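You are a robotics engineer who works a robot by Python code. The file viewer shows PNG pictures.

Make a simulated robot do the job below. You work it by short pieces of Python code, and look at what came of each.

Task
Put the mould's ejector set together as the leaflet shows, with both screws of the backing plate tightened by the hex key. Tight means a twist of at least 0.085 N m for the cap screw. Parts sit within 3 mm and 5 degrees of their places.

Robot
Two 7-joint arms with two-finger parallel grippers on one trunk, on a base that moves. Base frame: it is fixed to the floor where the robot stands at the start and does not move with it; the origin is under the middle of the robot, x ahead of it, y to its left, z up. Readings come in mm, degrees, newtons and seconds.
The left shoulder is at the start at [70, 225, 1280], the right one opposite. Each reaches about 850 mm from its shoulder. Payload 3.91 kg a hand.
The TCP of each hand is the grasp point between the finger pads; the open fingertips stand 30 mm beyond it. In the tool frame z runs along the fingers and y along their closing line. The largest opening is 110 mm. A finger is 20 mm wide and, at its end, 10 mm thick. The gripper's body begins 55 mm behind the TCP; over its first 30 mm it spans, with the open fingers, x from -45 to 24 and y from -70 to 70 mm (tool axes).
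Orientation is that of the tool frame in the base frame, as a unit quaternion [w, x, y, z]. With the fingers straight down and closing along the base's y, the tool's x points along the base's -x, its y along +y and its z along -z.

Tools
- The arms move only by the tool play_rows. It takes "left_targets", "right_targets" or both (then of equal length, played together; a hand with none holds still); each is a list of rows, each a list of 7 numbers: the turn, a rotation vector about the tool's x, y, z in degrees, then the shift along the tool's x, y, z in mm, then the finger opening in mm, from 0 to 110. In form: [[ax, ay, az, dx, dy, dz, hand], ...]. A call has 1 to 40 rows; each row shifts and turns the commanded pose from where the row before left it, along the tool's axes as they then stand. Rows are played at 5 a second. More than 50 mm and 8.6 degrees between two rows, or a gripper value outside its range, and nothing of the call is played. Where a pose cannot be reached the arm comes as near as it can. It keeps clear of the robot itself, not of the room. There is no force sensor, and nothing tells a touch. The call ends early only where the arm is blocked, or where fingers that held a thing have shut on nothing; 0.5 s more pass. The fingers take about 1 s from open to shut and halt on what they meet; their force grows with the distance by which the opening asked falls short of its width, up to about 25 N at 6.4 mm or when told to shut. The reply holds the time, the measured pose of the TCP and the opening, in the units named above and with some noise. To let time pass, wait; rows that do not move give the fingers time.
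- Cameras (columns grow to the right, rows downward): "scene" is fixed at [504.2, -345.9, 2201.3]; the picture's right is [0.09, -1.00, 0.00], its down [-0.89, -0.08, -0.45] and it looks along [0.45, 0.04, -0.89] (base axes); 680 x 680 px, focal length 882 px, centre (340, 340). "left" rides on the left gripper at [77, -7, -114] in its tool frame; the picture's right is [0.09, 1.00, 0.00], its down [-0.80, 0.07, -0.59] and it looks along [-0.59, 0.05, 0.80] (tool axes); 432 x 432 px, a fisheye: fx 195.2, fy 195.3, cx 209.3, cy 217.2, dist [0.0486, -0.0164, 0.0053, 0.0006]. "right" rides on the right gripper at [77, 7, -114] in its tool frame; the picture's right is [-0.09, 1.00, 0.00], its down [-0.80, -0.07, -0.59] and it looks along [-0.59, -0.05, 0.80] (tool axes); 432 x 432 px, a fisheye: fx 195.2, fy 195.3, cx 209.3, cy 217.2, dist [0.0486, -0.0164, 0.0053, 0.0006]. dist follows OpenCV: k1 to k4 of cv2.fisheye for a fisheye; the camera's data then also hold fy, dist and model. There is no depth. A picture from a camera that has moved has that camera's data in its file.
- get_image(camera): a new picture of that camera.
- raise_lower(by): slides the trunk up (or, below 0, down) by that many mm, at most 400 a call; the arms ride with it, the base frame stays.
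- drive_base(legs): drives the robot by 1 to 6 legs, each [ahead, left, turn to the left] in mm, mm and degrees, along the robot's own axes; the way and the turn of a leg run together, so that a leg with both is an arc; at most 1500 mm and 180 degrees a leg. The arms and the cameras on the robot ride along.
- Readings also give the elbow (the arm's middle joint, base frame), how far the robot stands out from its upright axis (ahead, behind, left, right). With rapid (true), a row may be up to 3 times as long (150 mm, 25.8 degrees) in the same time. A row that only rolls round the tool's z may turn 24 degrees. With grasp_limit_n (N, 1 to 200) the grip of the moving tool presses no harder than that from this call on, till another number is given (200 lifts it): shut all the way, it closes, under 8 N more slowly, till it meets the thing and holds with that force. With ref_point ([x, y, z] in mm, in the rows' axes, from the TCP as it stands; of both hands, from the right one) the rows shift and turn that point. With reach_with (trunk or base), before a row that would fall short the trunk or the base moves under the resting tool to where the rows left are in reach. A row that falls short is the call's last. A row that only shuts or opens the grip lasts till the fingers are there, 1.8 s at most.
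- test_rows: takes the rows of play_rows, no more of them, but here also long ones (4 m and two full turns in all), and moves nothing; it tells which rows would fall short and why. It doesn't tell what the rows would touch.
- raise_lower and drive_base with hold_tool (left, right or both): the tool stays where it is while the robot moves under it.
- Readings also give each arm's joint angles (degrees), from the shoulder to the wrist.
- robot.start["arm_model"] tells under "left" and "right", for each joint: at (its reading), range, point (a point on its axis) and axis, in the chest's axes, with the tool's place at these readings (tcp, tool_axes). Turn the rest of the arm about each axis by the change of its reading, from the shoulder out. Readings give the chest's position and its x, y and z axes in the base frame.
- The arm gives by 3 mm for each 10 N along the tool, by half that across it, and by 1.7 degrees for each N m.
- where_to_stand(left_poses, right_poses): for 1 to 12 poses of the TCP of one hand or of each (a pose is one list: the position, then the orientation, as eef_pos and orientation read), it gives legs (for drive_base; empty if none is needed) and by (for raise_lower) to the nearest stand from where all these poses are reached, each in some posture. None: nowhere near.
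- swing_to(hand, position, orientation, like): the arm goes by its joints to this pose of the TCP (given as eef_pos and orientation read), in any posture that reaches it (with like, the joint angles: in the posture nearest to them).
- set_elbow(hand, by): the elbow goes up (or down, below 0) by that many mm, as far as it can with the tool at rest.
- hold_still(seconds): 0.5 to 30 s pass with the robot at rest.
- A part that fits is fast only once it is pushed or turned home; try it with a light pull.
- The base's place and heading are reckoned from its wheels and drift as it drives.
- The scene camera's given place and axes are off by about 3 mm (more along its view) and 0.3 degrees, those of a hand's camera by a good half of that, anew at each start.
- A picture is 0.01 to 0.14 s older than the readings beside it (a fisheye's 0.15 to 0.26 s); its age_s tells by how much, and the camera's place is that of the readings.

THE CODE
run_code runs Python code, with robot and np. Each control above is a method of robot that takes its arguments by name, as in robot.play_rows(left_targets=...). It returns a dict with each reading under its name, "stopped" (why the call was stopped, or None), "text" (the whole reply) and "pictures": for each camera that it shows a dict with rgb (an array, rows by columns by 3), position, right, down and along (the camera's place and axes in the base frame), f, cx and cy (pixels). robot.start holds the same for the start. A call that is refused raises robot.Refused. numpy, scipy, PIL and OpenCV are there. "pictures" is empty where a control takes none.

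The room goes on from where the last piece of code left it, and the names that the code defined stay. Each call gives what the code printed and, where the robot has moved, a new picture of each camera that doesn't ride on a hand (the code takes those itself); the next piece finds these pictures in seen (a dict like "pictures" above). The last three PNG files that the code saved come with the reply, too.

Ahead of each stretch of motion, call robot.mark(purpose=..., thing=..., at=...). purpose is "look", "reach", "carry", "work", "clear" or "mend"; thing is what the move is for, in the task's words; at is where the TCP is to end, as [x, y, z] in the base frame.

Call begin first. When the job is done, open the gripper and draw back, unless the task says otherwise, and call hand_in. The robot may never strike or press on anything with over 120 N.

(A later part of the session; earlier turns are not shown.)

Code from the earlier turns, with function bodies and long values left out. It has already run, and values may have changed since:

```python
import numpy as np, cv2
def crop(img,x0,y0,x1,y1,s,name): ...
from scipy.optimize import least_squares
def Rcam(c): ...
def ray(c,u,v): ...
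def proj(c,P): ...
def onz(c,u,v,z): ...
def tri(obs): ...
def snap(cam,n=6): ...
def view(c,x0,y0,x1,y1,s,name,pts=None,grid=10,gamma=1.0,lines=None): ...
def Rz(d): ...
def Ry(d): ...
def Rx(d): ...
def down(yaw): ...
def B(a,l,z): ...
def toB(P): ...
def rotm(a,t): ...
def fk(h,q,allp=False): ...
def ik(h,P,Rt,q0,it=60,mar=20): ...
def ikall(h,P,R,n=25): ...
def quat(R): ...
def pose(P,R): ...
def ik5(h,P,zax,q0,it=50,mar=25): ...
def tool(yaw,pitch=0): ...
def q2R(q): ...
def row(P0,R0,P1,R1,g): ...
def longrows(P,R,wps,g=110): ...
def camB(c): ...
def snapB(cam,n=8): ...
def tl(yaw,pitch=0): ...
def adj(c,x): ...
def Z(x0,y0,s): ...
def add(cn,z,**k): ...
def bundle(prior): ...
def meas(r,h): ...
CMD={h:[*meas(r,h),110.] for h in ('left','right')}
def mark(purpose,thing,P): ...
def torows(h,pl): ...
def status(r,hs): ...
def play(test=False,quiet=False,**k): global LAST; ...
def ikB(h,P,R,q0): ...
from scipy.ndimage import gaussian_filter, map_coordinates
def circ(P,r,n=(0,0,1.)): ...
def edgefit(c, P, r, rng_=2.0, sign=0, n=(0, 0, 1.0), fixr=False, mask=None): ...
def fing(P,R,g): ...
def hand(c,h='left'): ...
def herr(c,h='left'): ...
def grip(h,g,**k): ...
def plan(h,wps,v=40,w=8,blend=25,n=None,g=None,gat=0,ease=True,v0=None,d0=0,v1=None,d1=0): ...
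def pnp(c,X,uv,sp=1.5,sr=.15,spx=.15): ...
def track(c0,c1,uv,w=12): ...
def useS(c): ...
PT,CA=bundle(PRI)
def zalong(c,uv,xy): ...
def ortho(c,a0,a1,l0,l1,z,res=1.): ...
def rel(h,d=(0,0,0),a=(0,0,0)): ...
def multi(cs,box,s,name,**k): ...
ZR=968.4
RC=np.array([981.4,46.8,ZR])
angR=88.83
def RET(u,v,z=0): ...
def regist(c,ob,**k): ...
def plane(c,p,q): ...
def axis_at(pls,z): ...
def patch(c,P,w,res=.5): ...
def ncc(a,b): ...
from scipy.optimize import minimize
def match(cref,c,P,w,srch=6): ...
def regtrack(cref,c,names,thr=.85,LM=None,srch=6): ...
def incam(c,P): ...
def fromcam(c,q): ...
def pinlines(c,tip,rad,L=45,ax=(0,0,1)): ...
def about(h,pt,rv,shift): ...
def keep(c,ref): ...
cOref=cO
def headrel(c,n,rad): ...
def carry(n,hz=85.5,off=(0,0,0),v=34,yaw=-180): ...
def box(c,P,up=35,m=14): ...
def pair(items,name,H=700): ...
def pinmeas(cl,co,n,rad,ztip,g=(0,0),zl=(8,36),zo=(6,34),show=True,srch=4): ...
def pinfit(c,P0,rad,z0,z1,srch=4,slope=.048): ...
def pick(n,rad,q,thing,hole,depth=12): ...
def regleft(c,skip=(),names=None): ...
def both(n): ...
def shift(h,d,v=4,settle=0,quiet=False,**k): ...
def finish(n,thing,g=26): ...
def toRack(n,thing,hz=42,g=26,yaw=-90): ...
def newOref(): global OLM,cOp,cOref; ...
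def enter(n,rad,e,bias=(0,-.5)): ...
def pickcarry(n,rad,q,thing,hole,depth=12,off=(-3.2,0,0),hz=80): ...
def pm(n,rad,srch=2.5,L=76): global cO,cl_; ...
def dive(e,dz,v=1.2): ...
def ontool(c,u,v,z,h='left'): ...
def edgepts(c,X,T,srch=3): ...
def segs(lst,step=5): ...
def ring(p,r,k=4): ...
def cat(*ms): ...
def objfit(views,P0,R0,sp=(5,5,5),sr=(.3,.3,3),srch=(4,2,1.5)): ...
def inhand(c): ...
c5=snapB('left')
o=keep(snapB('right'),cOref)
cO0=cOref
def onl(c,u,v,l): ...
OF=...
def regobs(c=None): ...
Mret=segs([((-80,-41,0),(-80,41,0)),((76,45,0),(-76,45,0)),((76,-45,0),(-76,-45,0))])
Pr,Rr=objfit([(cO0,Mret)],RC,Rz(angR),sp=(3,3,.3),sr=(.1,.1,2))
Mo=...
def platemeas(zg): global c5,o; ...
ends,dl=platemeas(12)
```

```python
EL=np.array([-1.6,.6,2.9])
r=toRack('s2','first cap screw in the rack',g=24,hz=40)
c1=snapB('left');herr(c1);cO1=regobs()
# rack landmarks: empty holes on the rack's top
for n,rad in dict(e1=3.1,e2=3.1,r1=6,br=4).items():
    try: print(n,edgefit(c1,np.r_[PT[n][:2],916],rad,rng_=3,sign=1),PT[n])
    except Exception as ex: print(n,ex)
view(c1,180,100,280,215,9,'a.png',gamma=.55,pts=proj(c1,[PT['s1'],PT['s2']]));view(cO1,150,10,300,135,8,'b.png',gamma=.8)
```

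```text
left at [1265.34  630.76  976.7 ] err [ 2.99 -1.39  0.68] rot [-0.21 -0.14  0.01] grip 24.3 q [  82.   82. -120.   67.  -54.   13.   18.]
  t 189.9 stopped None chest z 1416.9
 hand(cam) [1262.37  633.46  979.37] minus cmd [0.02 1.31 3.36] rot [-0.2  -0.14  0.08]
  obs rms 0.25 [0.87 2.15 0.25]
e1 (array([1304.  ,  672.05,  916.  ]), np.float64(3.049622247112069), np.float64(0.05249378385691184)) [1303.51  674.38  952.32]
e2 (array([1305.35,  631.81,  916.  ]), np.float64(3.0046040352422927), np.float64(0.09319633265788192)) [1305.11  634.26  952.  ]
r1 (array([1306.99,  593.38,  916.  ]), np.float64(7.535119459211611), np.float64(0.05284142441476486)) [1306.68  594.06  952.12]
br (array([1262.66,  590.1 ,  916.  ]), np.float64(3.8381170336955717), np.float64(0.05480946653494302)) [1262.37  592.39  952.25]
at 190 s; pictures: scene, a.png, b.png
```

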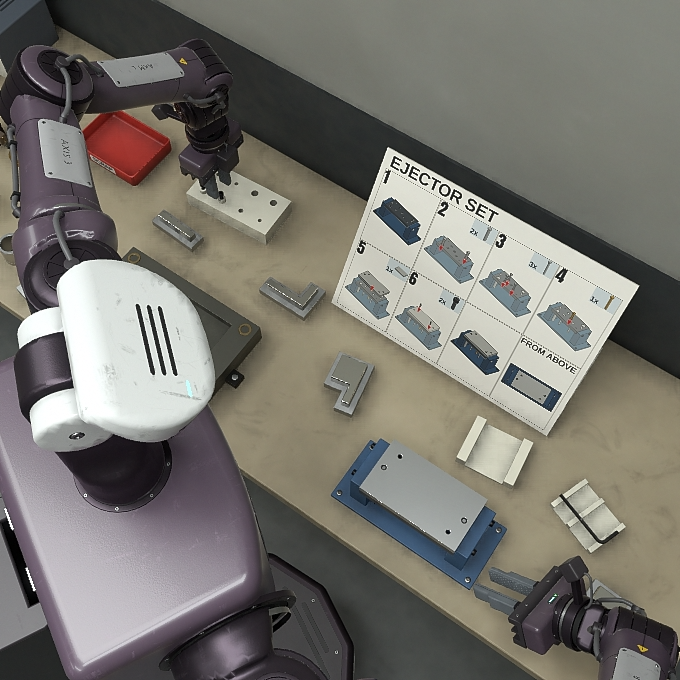

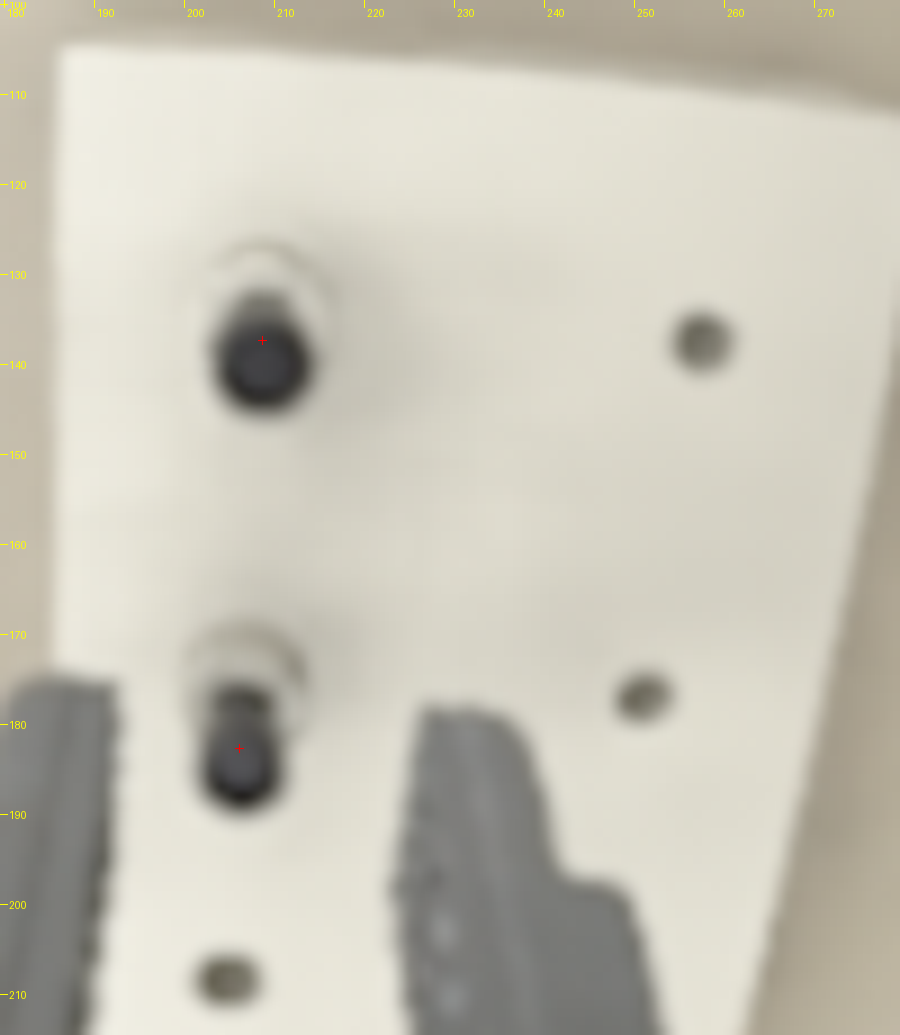

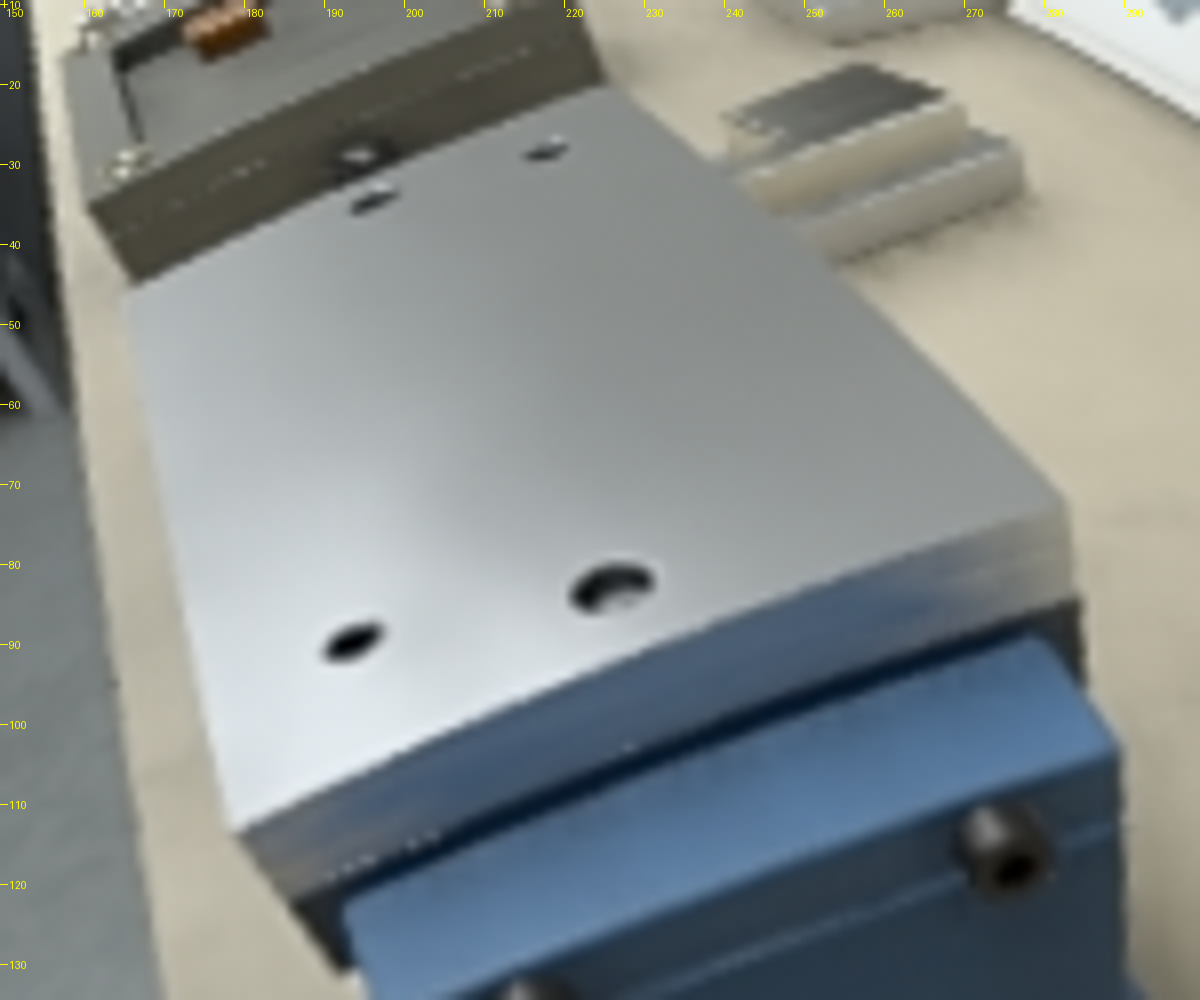

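```python
RH={n:np.r_[PT[n][:2],916.] for n in ('e1','e2','br')};RHr=dict(e1=3.05,e2=3.05,br=3.9)
def regrack(c):
    ob={}
    for n in RH:
        try: P,rr,e=edgefit(c,RH[n],RHr[n],rng_=3,sign=1)
        except Exception: continue
        if abs(rr-RHr[n])<.35 and e<.15: ob[n]=proj(c,P)
    c2,e=pnp(c,np.array([RH[n] for n in ob]),np.array(list(ob.values())),sp=1.2);print('  rack',list(ob),round(e,2),c2['position']-c['position']);return c2
def screwtop(c,n):
    P0=PT[n];f=lambda pts:map_coordinates(c['img'].mean(2),proj(c,pts).T[::-1],order=3)
    def cross(d):
        s=np.arange(2.5,7.6,.05);I=f(P0+s[:,None]*np.array(d));i=I.argmin();th=(I[i]+I[i:].max())/2;return s[i+np.argmax(I[i:]>th)]
    a1,a2,far=cross([1,0,0.]),cross([-1,0,0.]),cross([0,-1,0.]);rad=(a1+a2)/2;d=ray(c,*proj(c,P0-[0,far,0]))
    print('  ',n,'r',round(rad,2),'da',round((a1-a2)/2,2),'far',round(far,2),'z',round(P0[2]+(far-rad)*d[2]/d[1],1));return P0+[(a1-a2)/2,0,0],far-rad
c=regrack(c1);screwtop(c,'s1');Ps,df=screwtop(c,'s2');P,R=hand(c);print(PT['s2'],R.T@(Ps-P))
print('bush top',zalong(c,(206.5,175.3),PT['s2'][:2]+[0,2.6]))
```

```text
rack ['e1', 'e2', 'br'] 0.06 [-0.35  2.17 -0.07]
   s1 r 4.55 da -0.05 far 4.6 z 939.4
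   s2 r 4.45 da 0.05 far 5.05 z 940.0
[1260.75  632.75  938.92] [-2.82 -1.35 40.36]
bush top [1260.59  635.34  924.11]
at 190 s; pictures: none, as the robot has not moved
```

```python
PT['s2'][2]=PT['s1'][2]=939.7
p=plan('left',[rel('left',(-2.8,-1.35,7)),rel('left',(-2.8,-1.35,17.1))],v=4.5,blend=4);r=play(left=p+p[-1:]*2)
c=regrack(snapB('left'));Ps,df=screwtop(c,'s2');P,R=hand(c);q=R.T@(Ps-P);print(q)
view(c,180,160,240,215,12,'a.png',gamma=.55,pts=proj(c,[P+R@[0,0,22.5]]+fing(P,R,26)))
```

```text
left at [1262.19  627.6   958.9 ] err [ 1.19 -1.76 -0.02] rot [-0.21 -0.14  0.01] grip 24.3 q [  79.   80. -120.   66.  -51.   14.   20.]
  t 191.6 stopped None chest z 1416.9
  rack ['e1', 'e2', 'br'] 0.05 [-1.08  0.22  0.08]
   s2 r 4.4 da 0.25 far 4.7 z 940.2
[ 2.4   0.97 22.97]
at 192 s; pictures: scene, a.png
```

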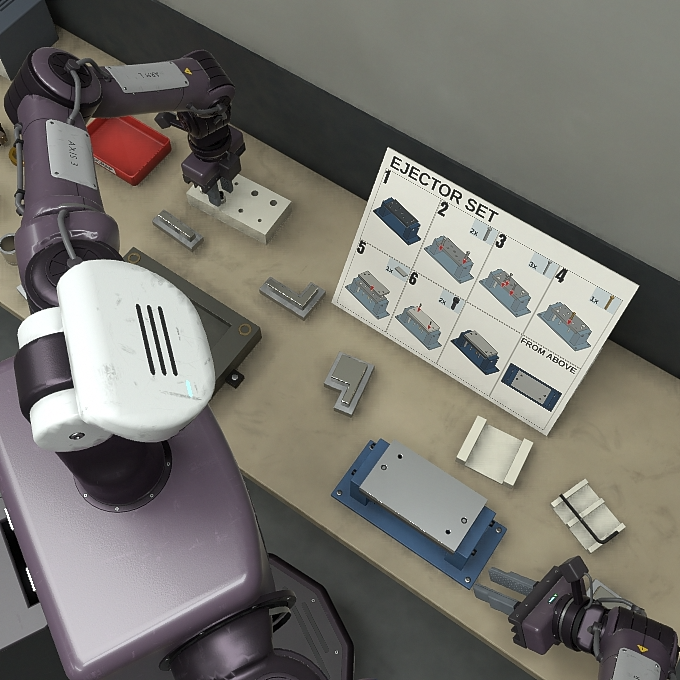

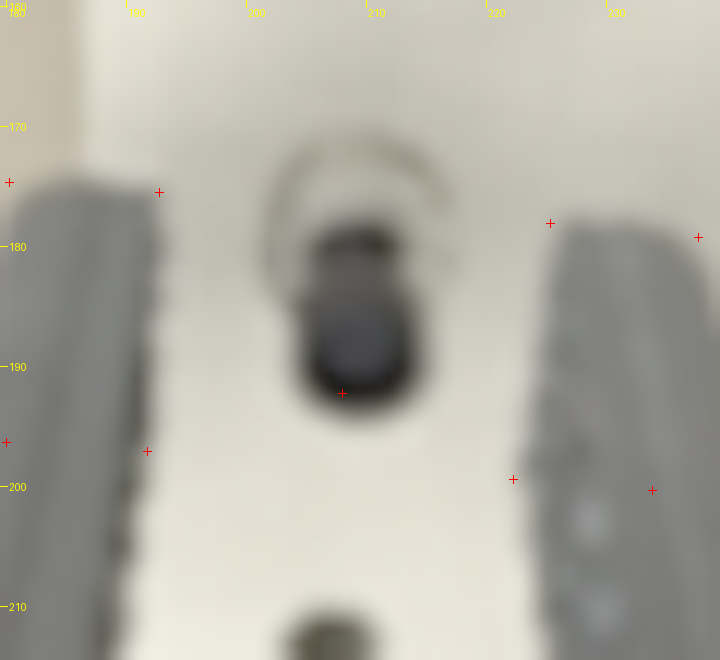

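```python
p=plan('left',[rel('left',(2.2,.9,.4))],v=1.5);r=play(left=p,quiet=True);r=grip('left',0);c2=snapB('left');assert 7<r['left_grip_width']<11
ZP=980.2
SP={'hS1':RET(58,-27,ZP-ZR),'hS2':RET(-58,27,ZP-ZR),'d1':RET(68,0,ZP-ZR),'d2':RET(-68,0,ZP-ZR)}
mark('carry','first cap screw into the backing plate',SP['hS2']+[0,0,33])
r=shift('left',[0,0,20],v=6,settle=1);c3=snapB('left')
multi([c2,c3],(180,155,240,215),11,'a.png',gamma=.55)
```

```text
left at [1263.91  630.86  960.4 ] err [ 2.   -0.69  1.88] rot [-0.31 -0.08 -0.09] grip 9.0 q [  79.   80. -120.   66.  -51.   14.   20.]
  t 193.4 stopped None chest z 1416.9
left at [1263.49  631.2   980.3 ] err [ 1.58 -0.35  1.78] rot [-0.26  0.02 -0.09] grip 9.0 q [  82.   82. -118.   68.  -55.   12.   18.]
  t 194.9 stopped None chest z 1416.9
at 195 s; pictures: scene, a.png
```

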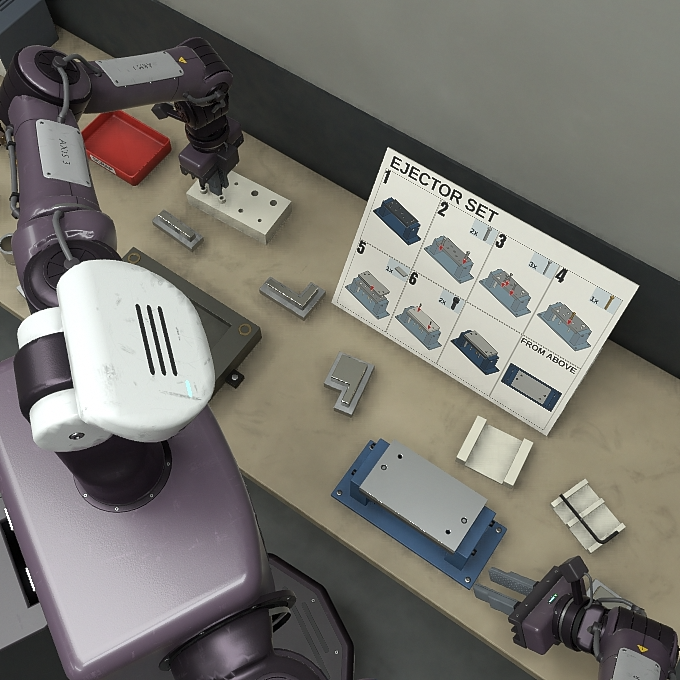

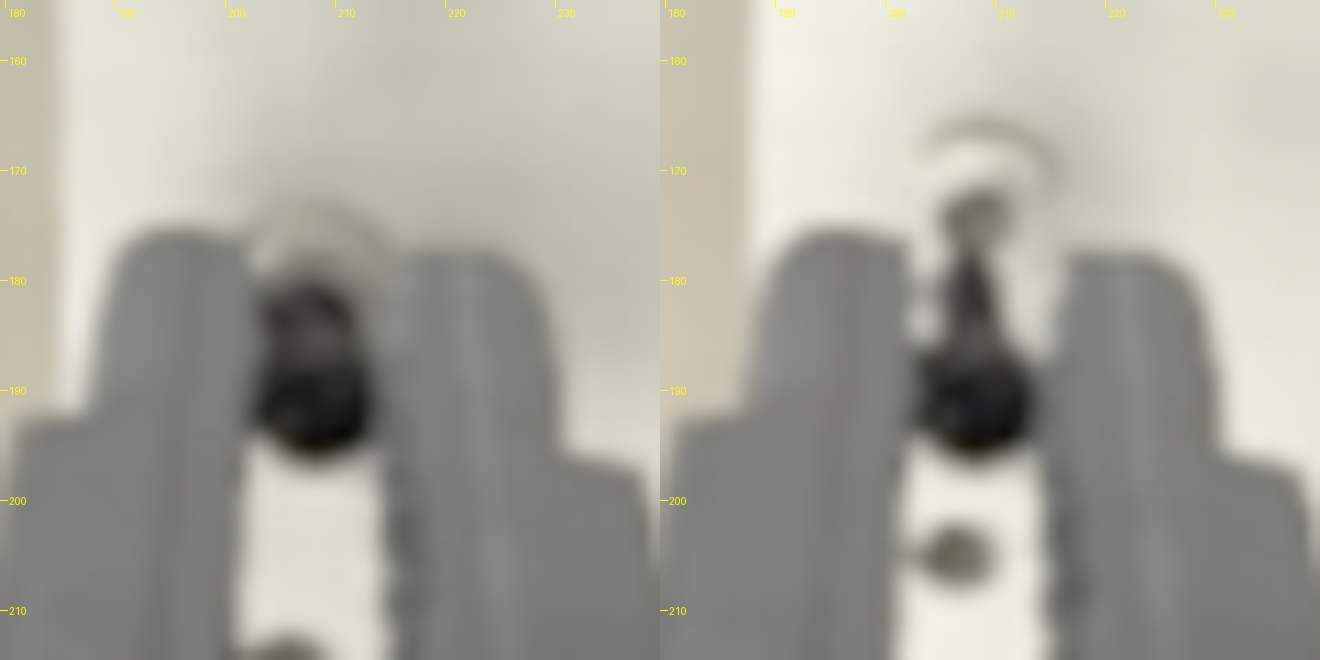

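```python
def carryS(n,yaw,off=(-2,.3,0),hz=50.5):
    p0=CMD['left'][0];tg=SP[n]+[0,0,hz]-np.array(off)
    pl=plan('left',[([p0[0]-5,p0[1]-10,1005],None),([1040,200,1056],tl(yaw*.8-90*.2)),(tg+[0,0,20],tl(yaw)),(tg,None)],v=40,blend=18,v0=12,d0=5,v1=3.5,d1=8)
    t=play(test=True,left=pl);assert 'every row' in t,t
    return play(left=pl+pl[-1:]*4)
r=carryS('hS2',-45);print([l for l in r['text'].split('\n') if 'allow' in l])
Mp=cat(segs([((80,-41,0),(80,41,0)),((-80,-41,0),(-80,41,0)),((76,45,0),(-76,45,0)),((76,-45,0),(-76,-45,0))]),ring((68,0,0),4.3),ring((-68,0,0),4.3),ring((58,-27,0),3.2),ring((-58,27,0),3.2))
cl_=snapB('left');herr(cl_);cO=regobs()
view(cl_,130,20,350,235,5.5,'a.png',gamma=.8,pts=proj(cl_,RET(0,0,ZP-ZR)+Mp[0]@Rz(angR).T));view(cO,150,40,240,110,12,'b.png',gamma=.7,pts=proj(cO,list(SP.values())),lines=pinlines(cO,SP['hS2'],3,25)[:2])
```

```text
left at [ 955.37  -12.01 1032.8 ] err [ 0.15 -1.07  2.1 ] rot [-0.2   0.26  0.03] grip 9.0 q [  84.   -2. -105.   86.  -74.   -6.  162.]
  t 202.1 stopped None chest z 1415.3
["left joints allow a turn about the tool's z of: [210.0, -10.0]"]
 hand(cam) [ 951.7   -11.26 1036.21] minus cmd [-3.52 -0.32  5.51] rot [-0.26  0.21  0.03]
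  obs rms 15.67 [ 0.39 -0.04 -3.28]
at 202 s; pictures: scene, a.png, b.png
```

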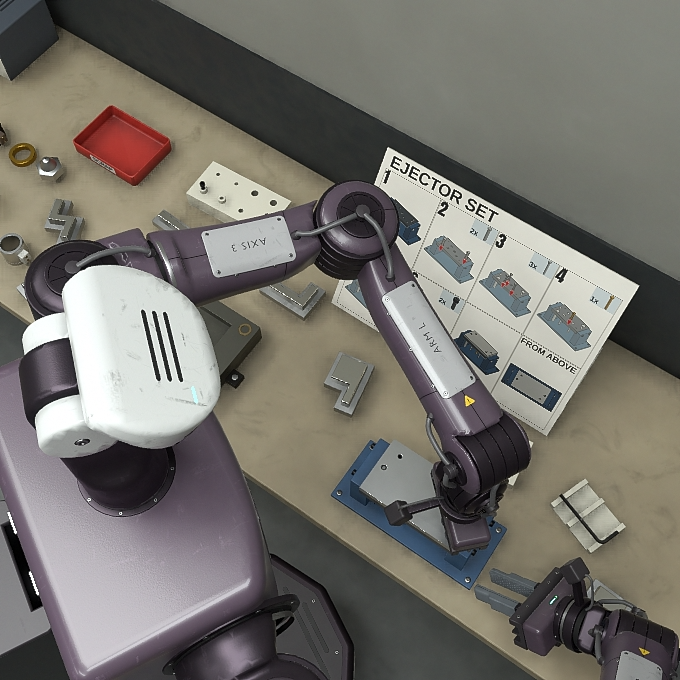

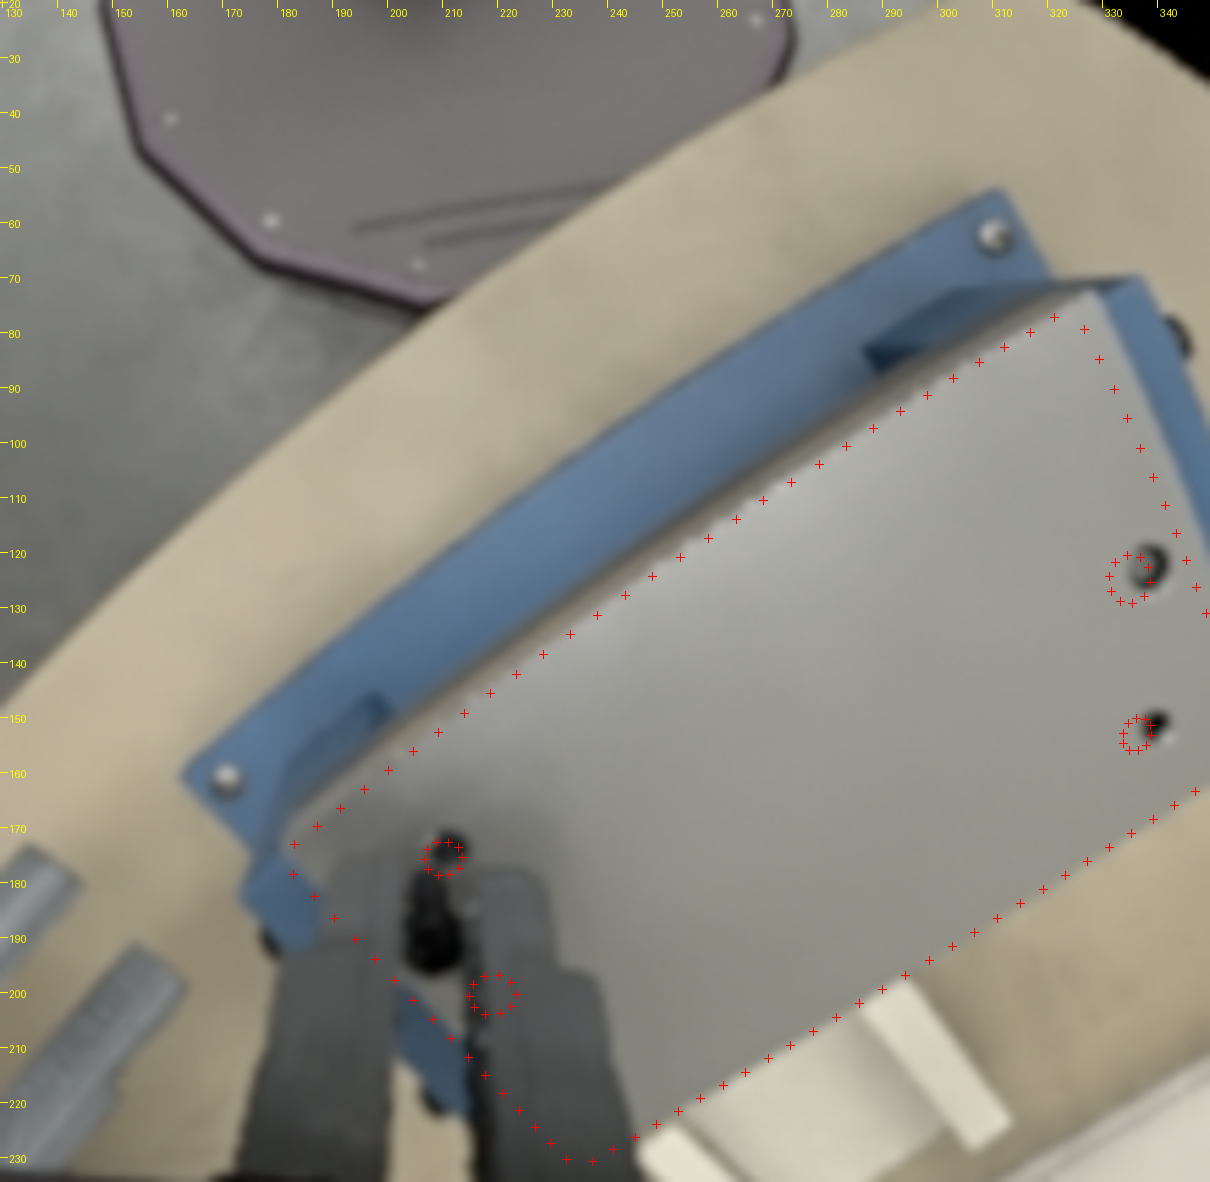

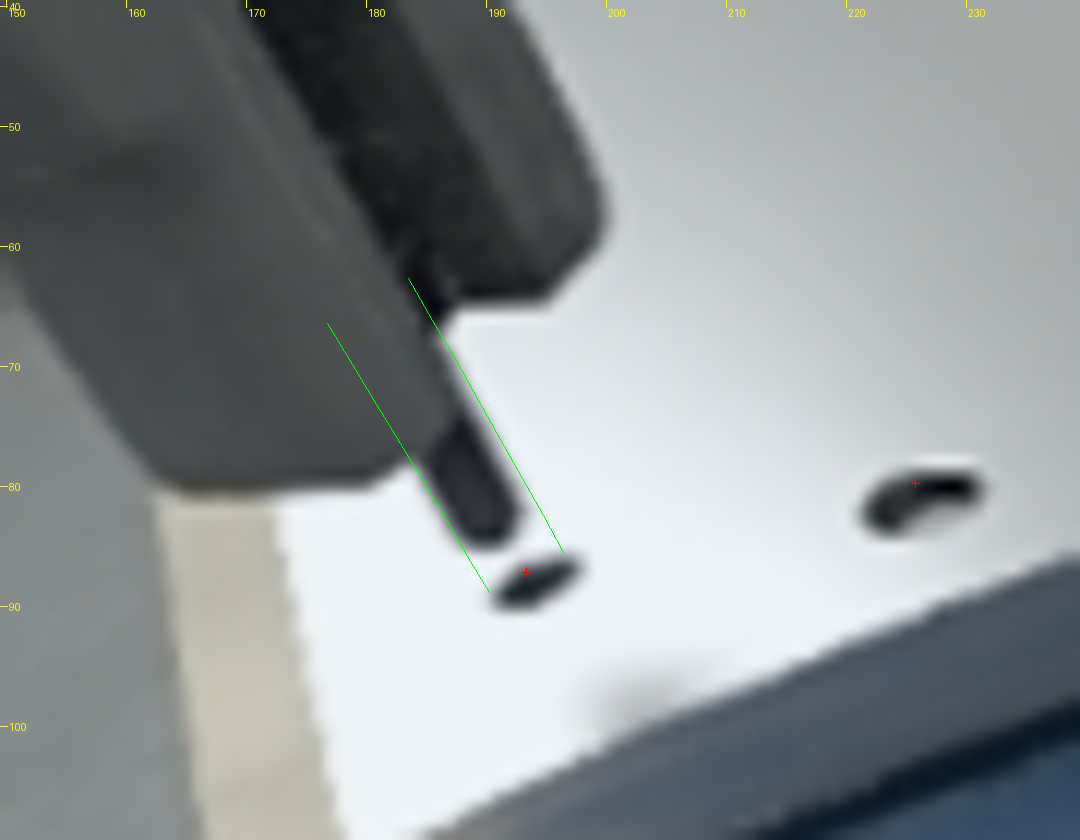

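```python
PCt=RET(0,0,ZP-ZR);RPl=Rz(angR)
def camfit(c,M,keepf=None,srch=(5,2.5,1.5),sp=3,sr=.25):
    X=PCt+M[0]@RPl.T;T=M[1]@RPl.T;x=np.zeros(6)
    for s_ in srch:
        c2=adj(c,x);uv=proj(c2,X);ok=(np.hypot(uv[:,0]-209,uv[:,1]-217)<222)&(uv[:,1]>4)
        if keepf: ok&=keepf(uv)
        E=edgepts(c2,X[ok],T[ok],s_)
        s=least_squares(lambda x:np.r_[((proj(adj(c,x),X[ok])-E[0])*E[1]).sum(1)*E[2]/.25,x[:3]/sp*1.5,x[3:]/sr*1.5],x,loss='soft_l1');x=s.x
    print('  camfit',x,'median px',round(.25*np.median(abs(s.fun)),2));return adj(c,x)
nofing=lambda uv:(uv[:,1]<228)&~((uv[:,1]>170)&(uv[:,0]>176)&(uv[:,0]<248))
def regL(c=None): return camfit(adj(c or snapB('left'),np.r_[0,0,-3,0,0,0]),Mp,nofing)
def regobs(c=None):
    c=keep(c or snapB('right'),cO0);u0=proj(cO0,OF);uv=track(cO0,c,u0,6);d=uv-u0;ok=np.linalg.norm(d-np.median(d,0),axis=1)<2.2
    c2,e=pnp(c,OF[ok],uv[ok],sp=2,sr=.12);ok&=np.linalg.norm(proj(c2,OF)-uv,axis=1)<.5;c2,e=pnp(c,OF[ok],uv[ok],sp=2,sr=.12);print('  obs rms',round(e,2),ok.sum(),c2['position']-cO0['position']);return c2
def screwmeas(n,zt,zl=(2,9),zo=(1.5,8),srch=3,fresh=True):
    global cl_,cO
    if fresh: cl_=regL();cO=regobs()
    pls=[pinfit(cl_,SP[n],2.9,max(zt,0)+zl[0],zt+zl[1],srch,slope=0),pinfit(cO,SP[n]+dO[n],2.9,max(zt,0)+zo[0],zt+zo[1],srch,slope=0)]
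    pls[1]=(pls[1][0],pls[1][1]-pls[1][0]@dO[n]);tip=axis_at(pls,ZP+zt);P,R=hand(cl_)
    print('  tip-hole',tip-SP[n],'hand-hole',P-SP[n],'tip in tool',R.T@(tip-P))
    pair([(c,box(c,SP[n],15,12),dict(lines=pinlines(c,tip+d,3,12),pts=proj(c,circ(SP[n]+d,3.3)[::10]))) for c,d in ((cl_,0),(cO,dO[n]))],'a.png');return tip-SP[n]
dO={n:edgefit(cO1,SP[n],3.1,sign=1,fixr=True)[0]-SP[n] for n in ('hS1','hS2')};print(dO)
cl_=regL(cl_);cO=regobs(cO);print(edgefit(cl_,SP['hS2'],3,sign=1,rng_=1.2)[0]-SP['hS2'])
e=screwmeas('hS2',4.5,fresh=False)
```

```text
{'hS1': array([ 0.13, -0.81,  0.  ]), 'hS2': array([-0.4 , -0.29,  0.  ])}
  camfit [ 1.35 -1.96 -0.45 -0.27 -0.14  0.04] median px 0.12
  obs rms 0.18 6 [ 0.22  0.36 -2.1 ]
[0.16 0.21 0.  ]
   fit r 2.7   fit r 2.7  tip-hole [ 0.01 -4.02  4.5 ] hand-hole [ 0.14 -3.07 52.94] tip in tool [-0.3  -0.4  48.44]
at 202 s; pictures: a.png
```

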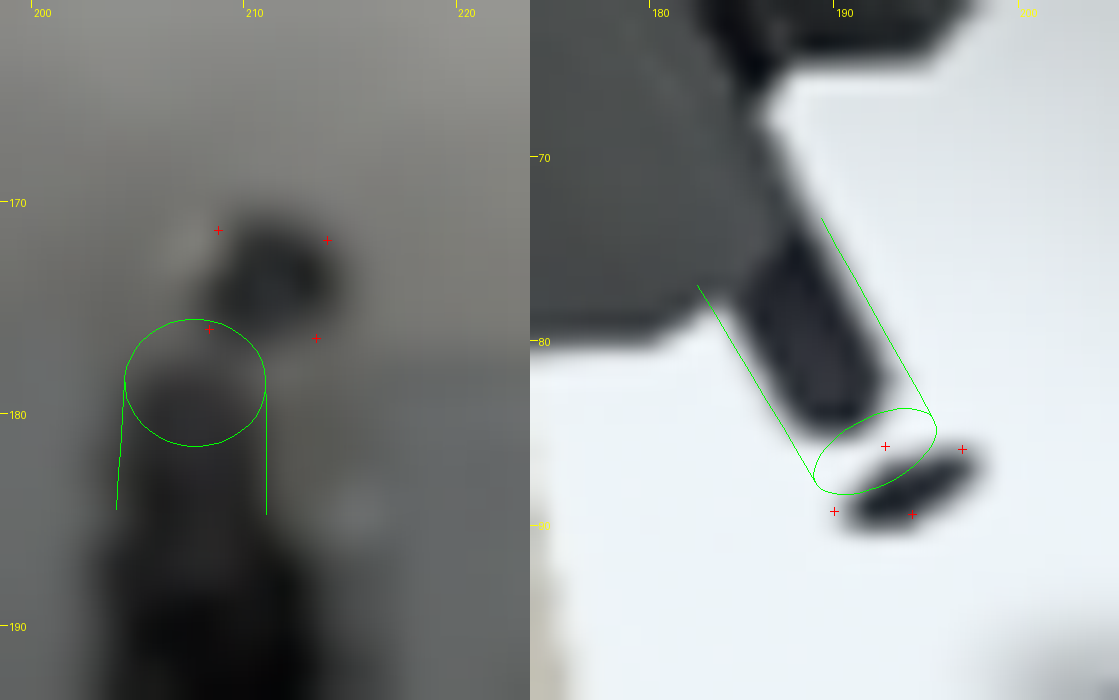

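```python
cO0=cO1;OF=np.vstack([OF,[SP['d2'],SP['hS2'],SP['hS1'],SP['d1'],RET(-80,45,ZP-ZR),RET(-80,-45,ZP-ZR),RET(80,-45,ZP-ZR),RET(-80,-45,0),RET(-80,45,0)]])
def track(c0,c1,uv,w=6,srch=5):
    out=[];g0=c0['img'].mean(2).astype(np.float32);g1=c1['img'].mean(2).astype(np.float32)
    for u,v in uv:
        T=cv2.getRectSubPix(g0,(2*w+1,2*w+1),(float(u),float(v)));I=cv2.getRectSubPix(g1,(2*(w+srch)+1,)*2,(float(u),float(v)))
        m=cv2.matchTemplate(I,T,cv2.TM_CCOEFF_NORMED);i,j=np.unravel_index(m.argmax(),m.shape);x0=np.array([u+j-srch,v+i-srch])
        s=minimize(lambda x:-ncc(T,cv2.getRectSubPix(g1,(2*w+1,2*w+1),(float(x[0]),float(x[1])))),x0,method='Nelder-Mead',options=dict(xatol=.01,fatol=1e-6,initial_simplex=[x0,x0+[.4,0],x0+[0,.4]]))
        out.append([*s.x,-s.fun])
    return np.array(out)
def regobs(c=None):
    c=keep(c or snapB('right'),cO0);t=track(cO0,c,proj(cO0,OF));uv=t[:,:2];ok=t[:,2]>.93
    c2,e=pnp(c,OF[ok],uv[ok],sp=2,sr=.2);ok&=np.linalg.norm(proj(c2,OF)-uv,axis=1)<.5;c2,e=pnp(c,OF[ok],uv[ok],sp=2,sr=.2);print('  obs rms',round(e,2),ok.sum(),c2['position']-cO0['position']);return c2
cO=regobs(cO);e=screwmeas('hS2',7.5,fresh=False,zl=(1,7),zo=(1.5,6))
r=shift('left',[-e[0],-e[1]*.8,-6],v=2,settle=3)
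e=screwmeas('hS2',1.5,zl=(1,7),zo=(1.5,6))
```

```text
obs rms 0.12 15 [-1.24 -1.84 -0.3 ]
   fit r 2.7   fit r 2.7  tip-hole [-0.11 -3.91  7.5 ] hand-hole [ 0.14 -3.07 52.94] tip in tool [-0.16 -0.43 45.44]
left at [ 954.92   -8.36 1026.6 ] err [-0.42 -0.56  1.9 ] rot [-0.2   0.26  0.03] grip 9.0 q [  83.   -1. -106.   87.  -74.   -6.  162.]
  t 203.7 stopped None chest z 1415.3
  camfit [ 2.41 -0.87 -2.18 -0.13 -0.02  0.1 ] median px 0.11
  obs rms 0.09 15 [-1.36 -1.74 -0.1 ]
   fit r 3.3   fit r 2.6  tip-hole [0.58 1.9  1.5 ] hand-hole [ 1.05  2.8  46.11] tip in tool [-0.23 -0.63 44.61]
at 204 s; pictures: scene, a.png
```

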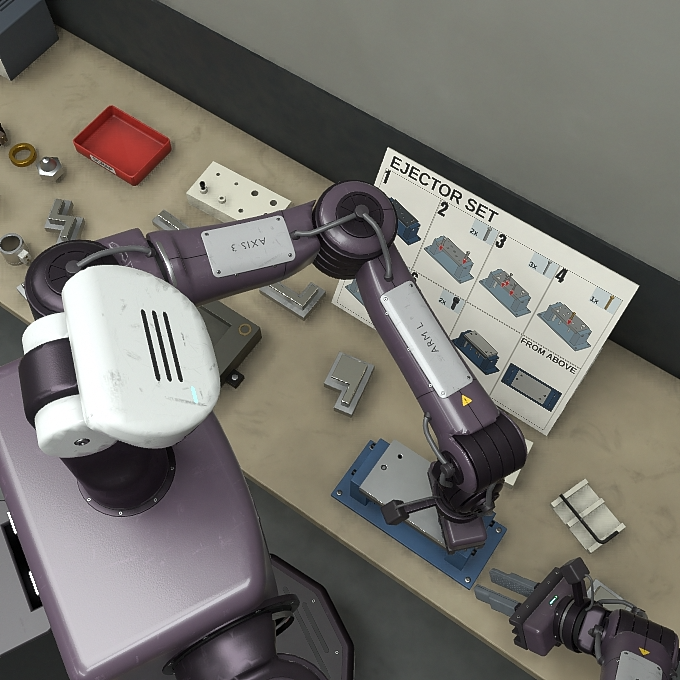

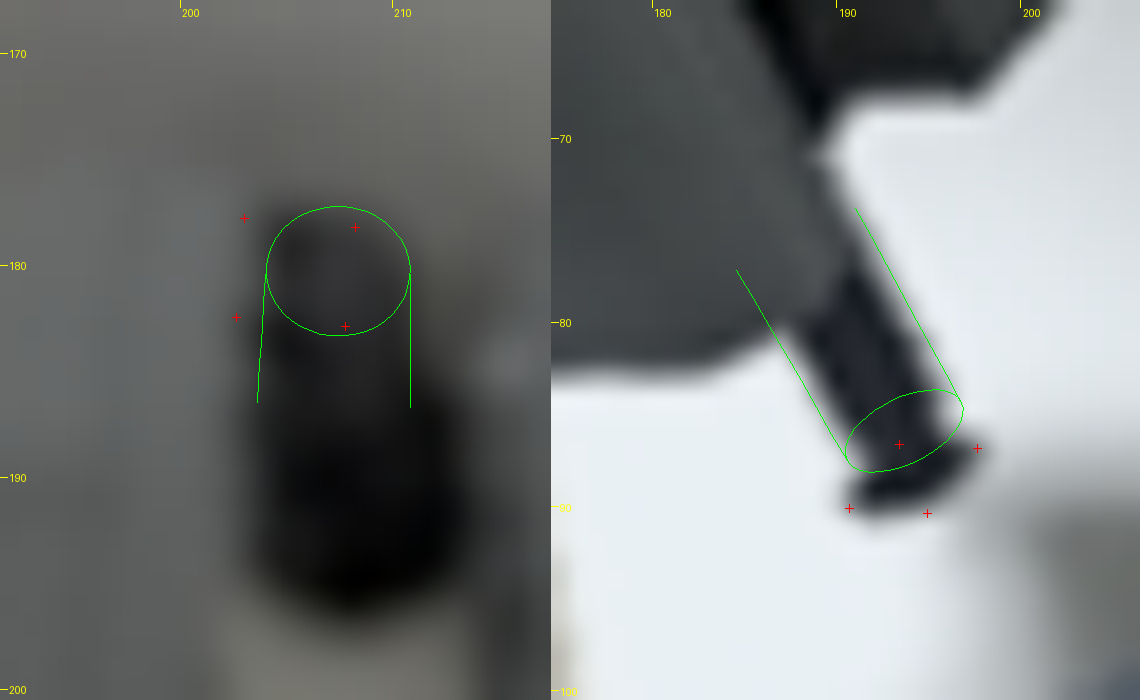

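```python
r=shift('left',[-.6,-1.85,-.2],v=1.0,settle=2)
e=screwmeas('hS2',1.0,zl=(1,7),zo=(1.5,6))
```

```text
left at [ 955.26   -8.97 1027.9 ] err [0.53 0.69 3.4 ] rot [-0.2   0.26 -0.06] grip 9.0 q [  83.   -2. -106.   86.  -74.   -6.  162.]
  t 205.0 stopped None chest z 1415.3
  camfit [ 1.51 -0.13 -1.06 -0.16 -0.18  0.01] median px 0.1
  obs rms 0.09 15 [-1.38 -1.76 -0.19]
   fit r 3.3   fit r 2.6  tip-hole [-0.15 -0.67  1.  ] hand-hole [ 0.04  0.29 46.54] tip in tool [-0.4  -0.47 45.55]
at 205 s; pictures: scene, a.png
```

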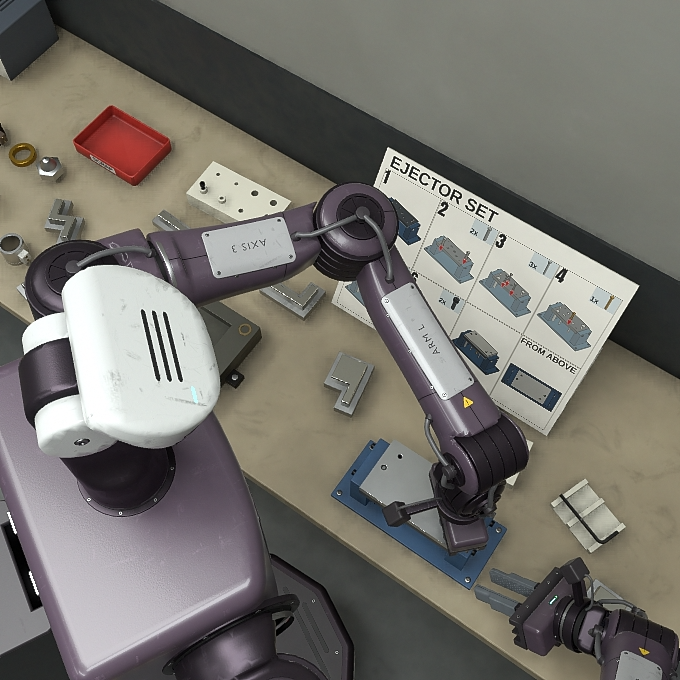

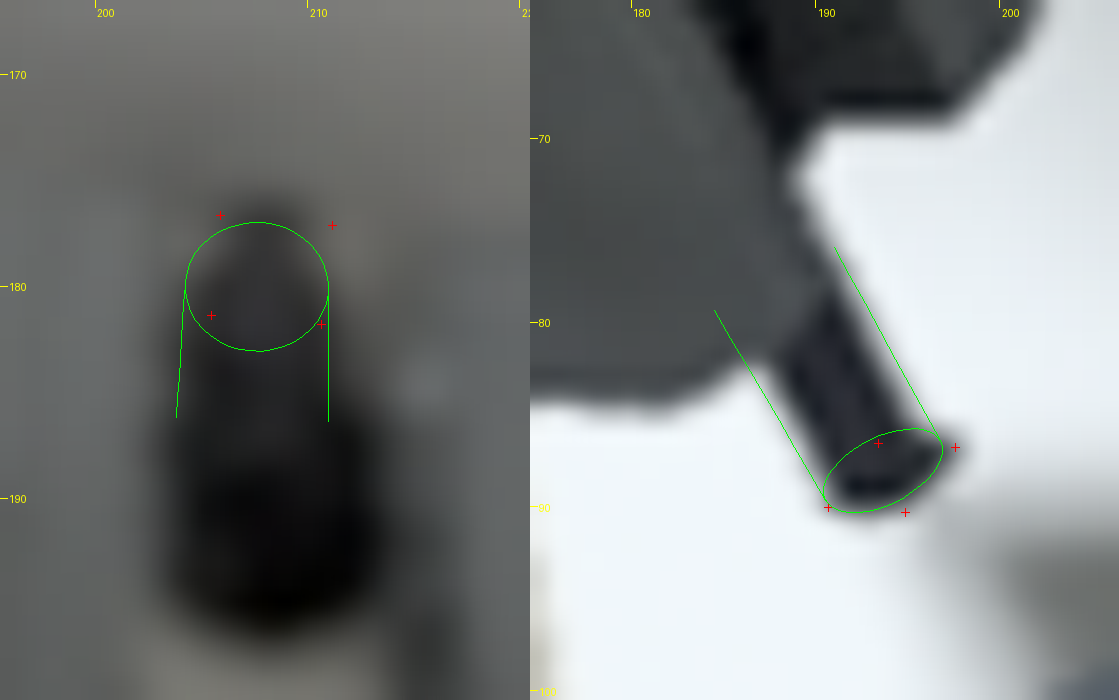

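```python
r=dive([-.15,-.45],4.2,v=1.0)
e=screwmeas('hS2',-3,zl=(1,11),zo=(1.5,8))
```

```text
left at [ 955.87  -10.46 1023.7 ] err [ 0.99 -1.26  3.4 ] rot [-0.2   0.26 -0.06] grip 9.0 q [  83.   -2. -106.   86.  -73.   -6.  161.]
  t 206.5 stopped None chest z 1415.3
  camfit [ 1.84 -0.29 -0.59 -0.21 -0.09  0.03] median px 0.1
  obs rms 0.09 15 [-1.38 -1.75 -0.12]
   fit r 3.3   fit r 2.6  tip-hole [ 0.96 -0.86 -3.  ] hand-hole [ 1.17  0.38 42.45] tip in tool [-0.62 -0.68 45.45]
at 207 s; pictures: scene, a.png
```

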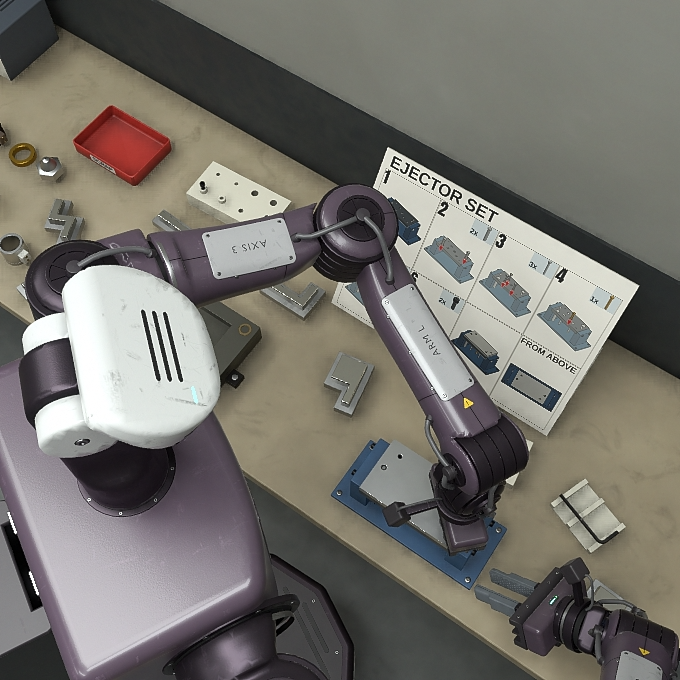

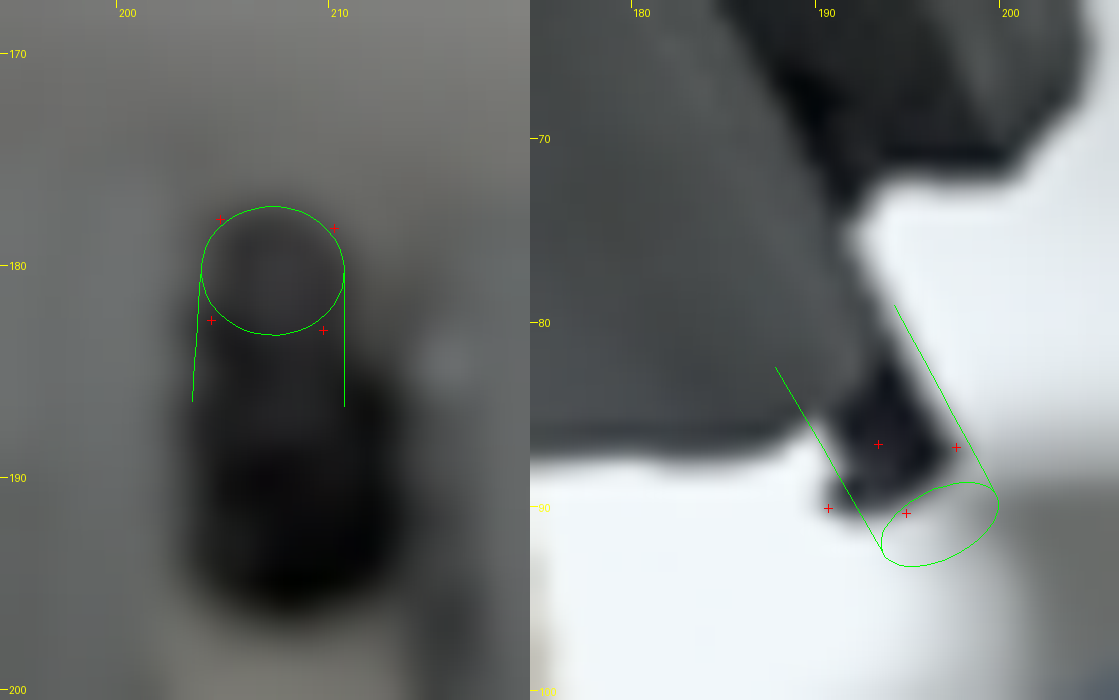

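```python
def handS(n):
    global cl_,cO
    cl_=regL();cO=regobs();P,R=hand(cl_);print('  hand-hole',P-SP[n],'cmd-hole',CMD['left'][0]-SP[n])
    pair([(cl_,(185,165,232,210),{}),(cO,box(cO,SP[n],15,22),dict(pts=proj(cO,circ(SP[n]+dO[n],3.3)[::10])))],'a.png');return P-SP[n]
r=dive([.7,-.2],10.3,v=2);e=handS('hS2')
```

```text
left at [ 953.78   -9.81 1013.5 ] err [-0.4 -0.8  3.5] rot [-0.2   0.26 -0.06] grip 9.0 q [  82.   -2. -107.   85.  -72.   -7.  161.]
  t 208.2 stopped None chest z 1415.4
  camfit [ 1.75 -1.15 -1.27 -0.07 -0.05  0.21] median px 0.1
  obs rms 0.15 15 [-1.36 -1.73 -0.17]
  hand-hole [-0.29  0.55 33.03] cmd-hole [ 0.96  1.63 29.8 ]
at 208 s; pictures: scene, a.png
```

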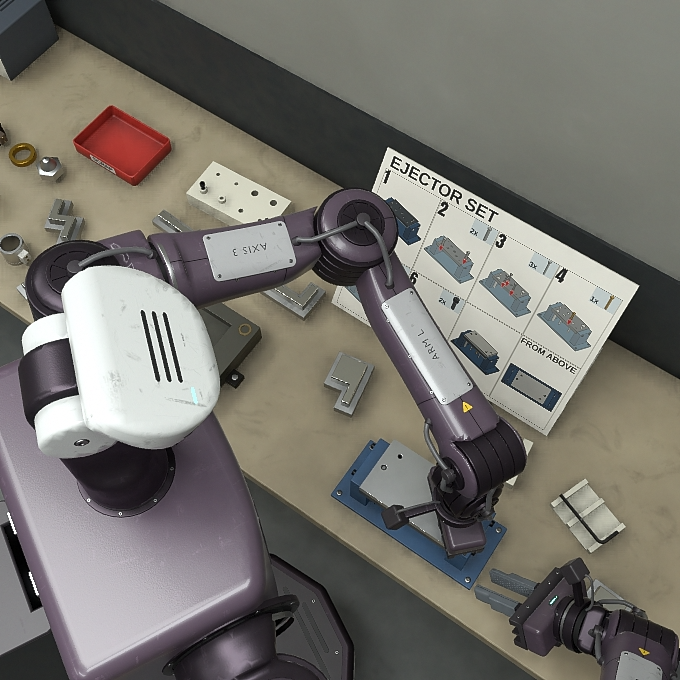

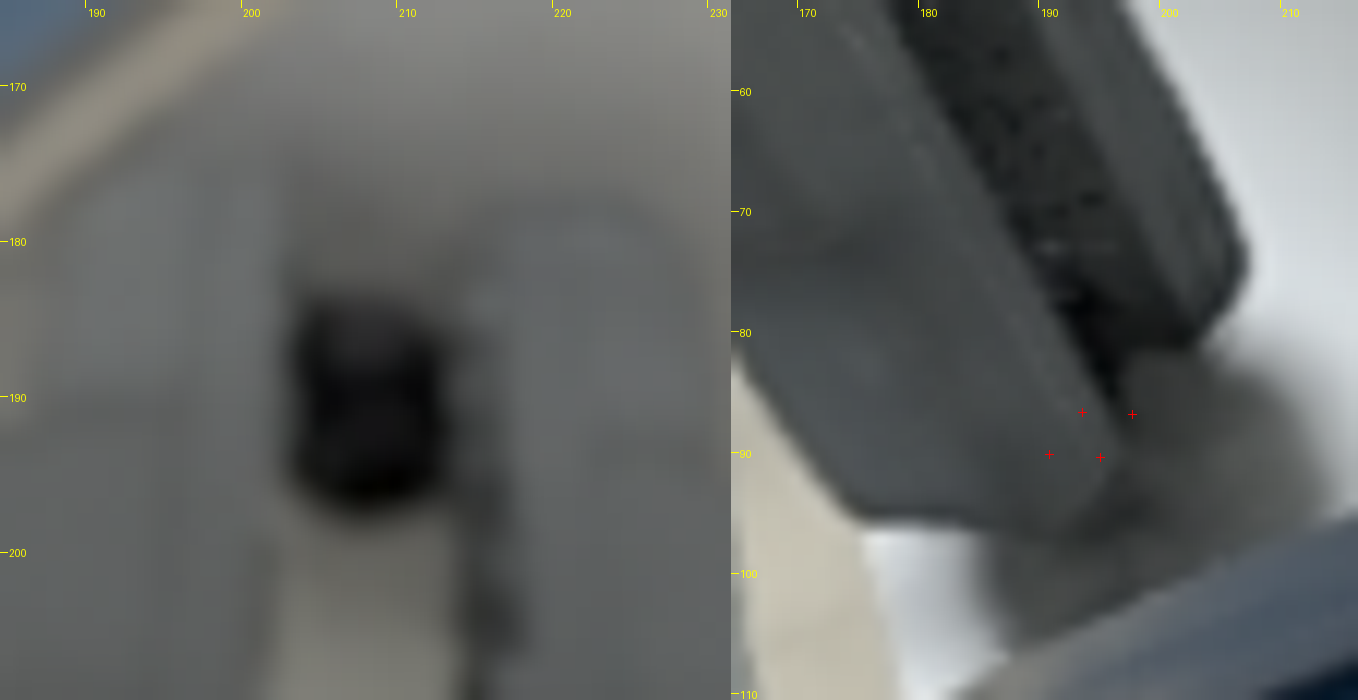

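```python
def roll(h,deg,dz=0,step=20,settle=1,g=None,**k):
    n=int(np.ceil(abs(deg)/step))+1;w=np.r_[.5,np.ones(n-2),.5] if n>2 else np.ones(n);u=np.cumsum(w)/w.sum();P,R,g0=CMD[h]
    p=[(P+R@[0,0,dz*t],R@Rz(deg*t),g0 if g is None else g) for t in u];return play(**{h:p+p[-1:]*settle},**k)
mark('work','first cap screw, starting its thread',CMD['left'][0]-[0,0,2])
r=roll('left',45,1.4,step=8,settle=2);e=handS('hS2');oA=cO
```

```text
left at [ 955.25   -9.55 1013.2 ] err [ 1.06 -0.55  4.6 ] rot [-0.12 -0.2  -0.09] grip 9.0 q [  88.   -4. -114.   87.  -66.   -1.  120.]
  t 210.1 stopped None chest z 1415.0
  camfit [ 0.1  -2.29 -0.81 -0.18  0.06  0.47] median px 0.1
  obs rms 0.13 16 [-1.36 -1.69 -0.29]
  hand-hole [ 0.11  1.2  32.79] cmd-hole [ 0.96  1.63 28.4 ]
at 210 s; pictures: scene, a.png
```

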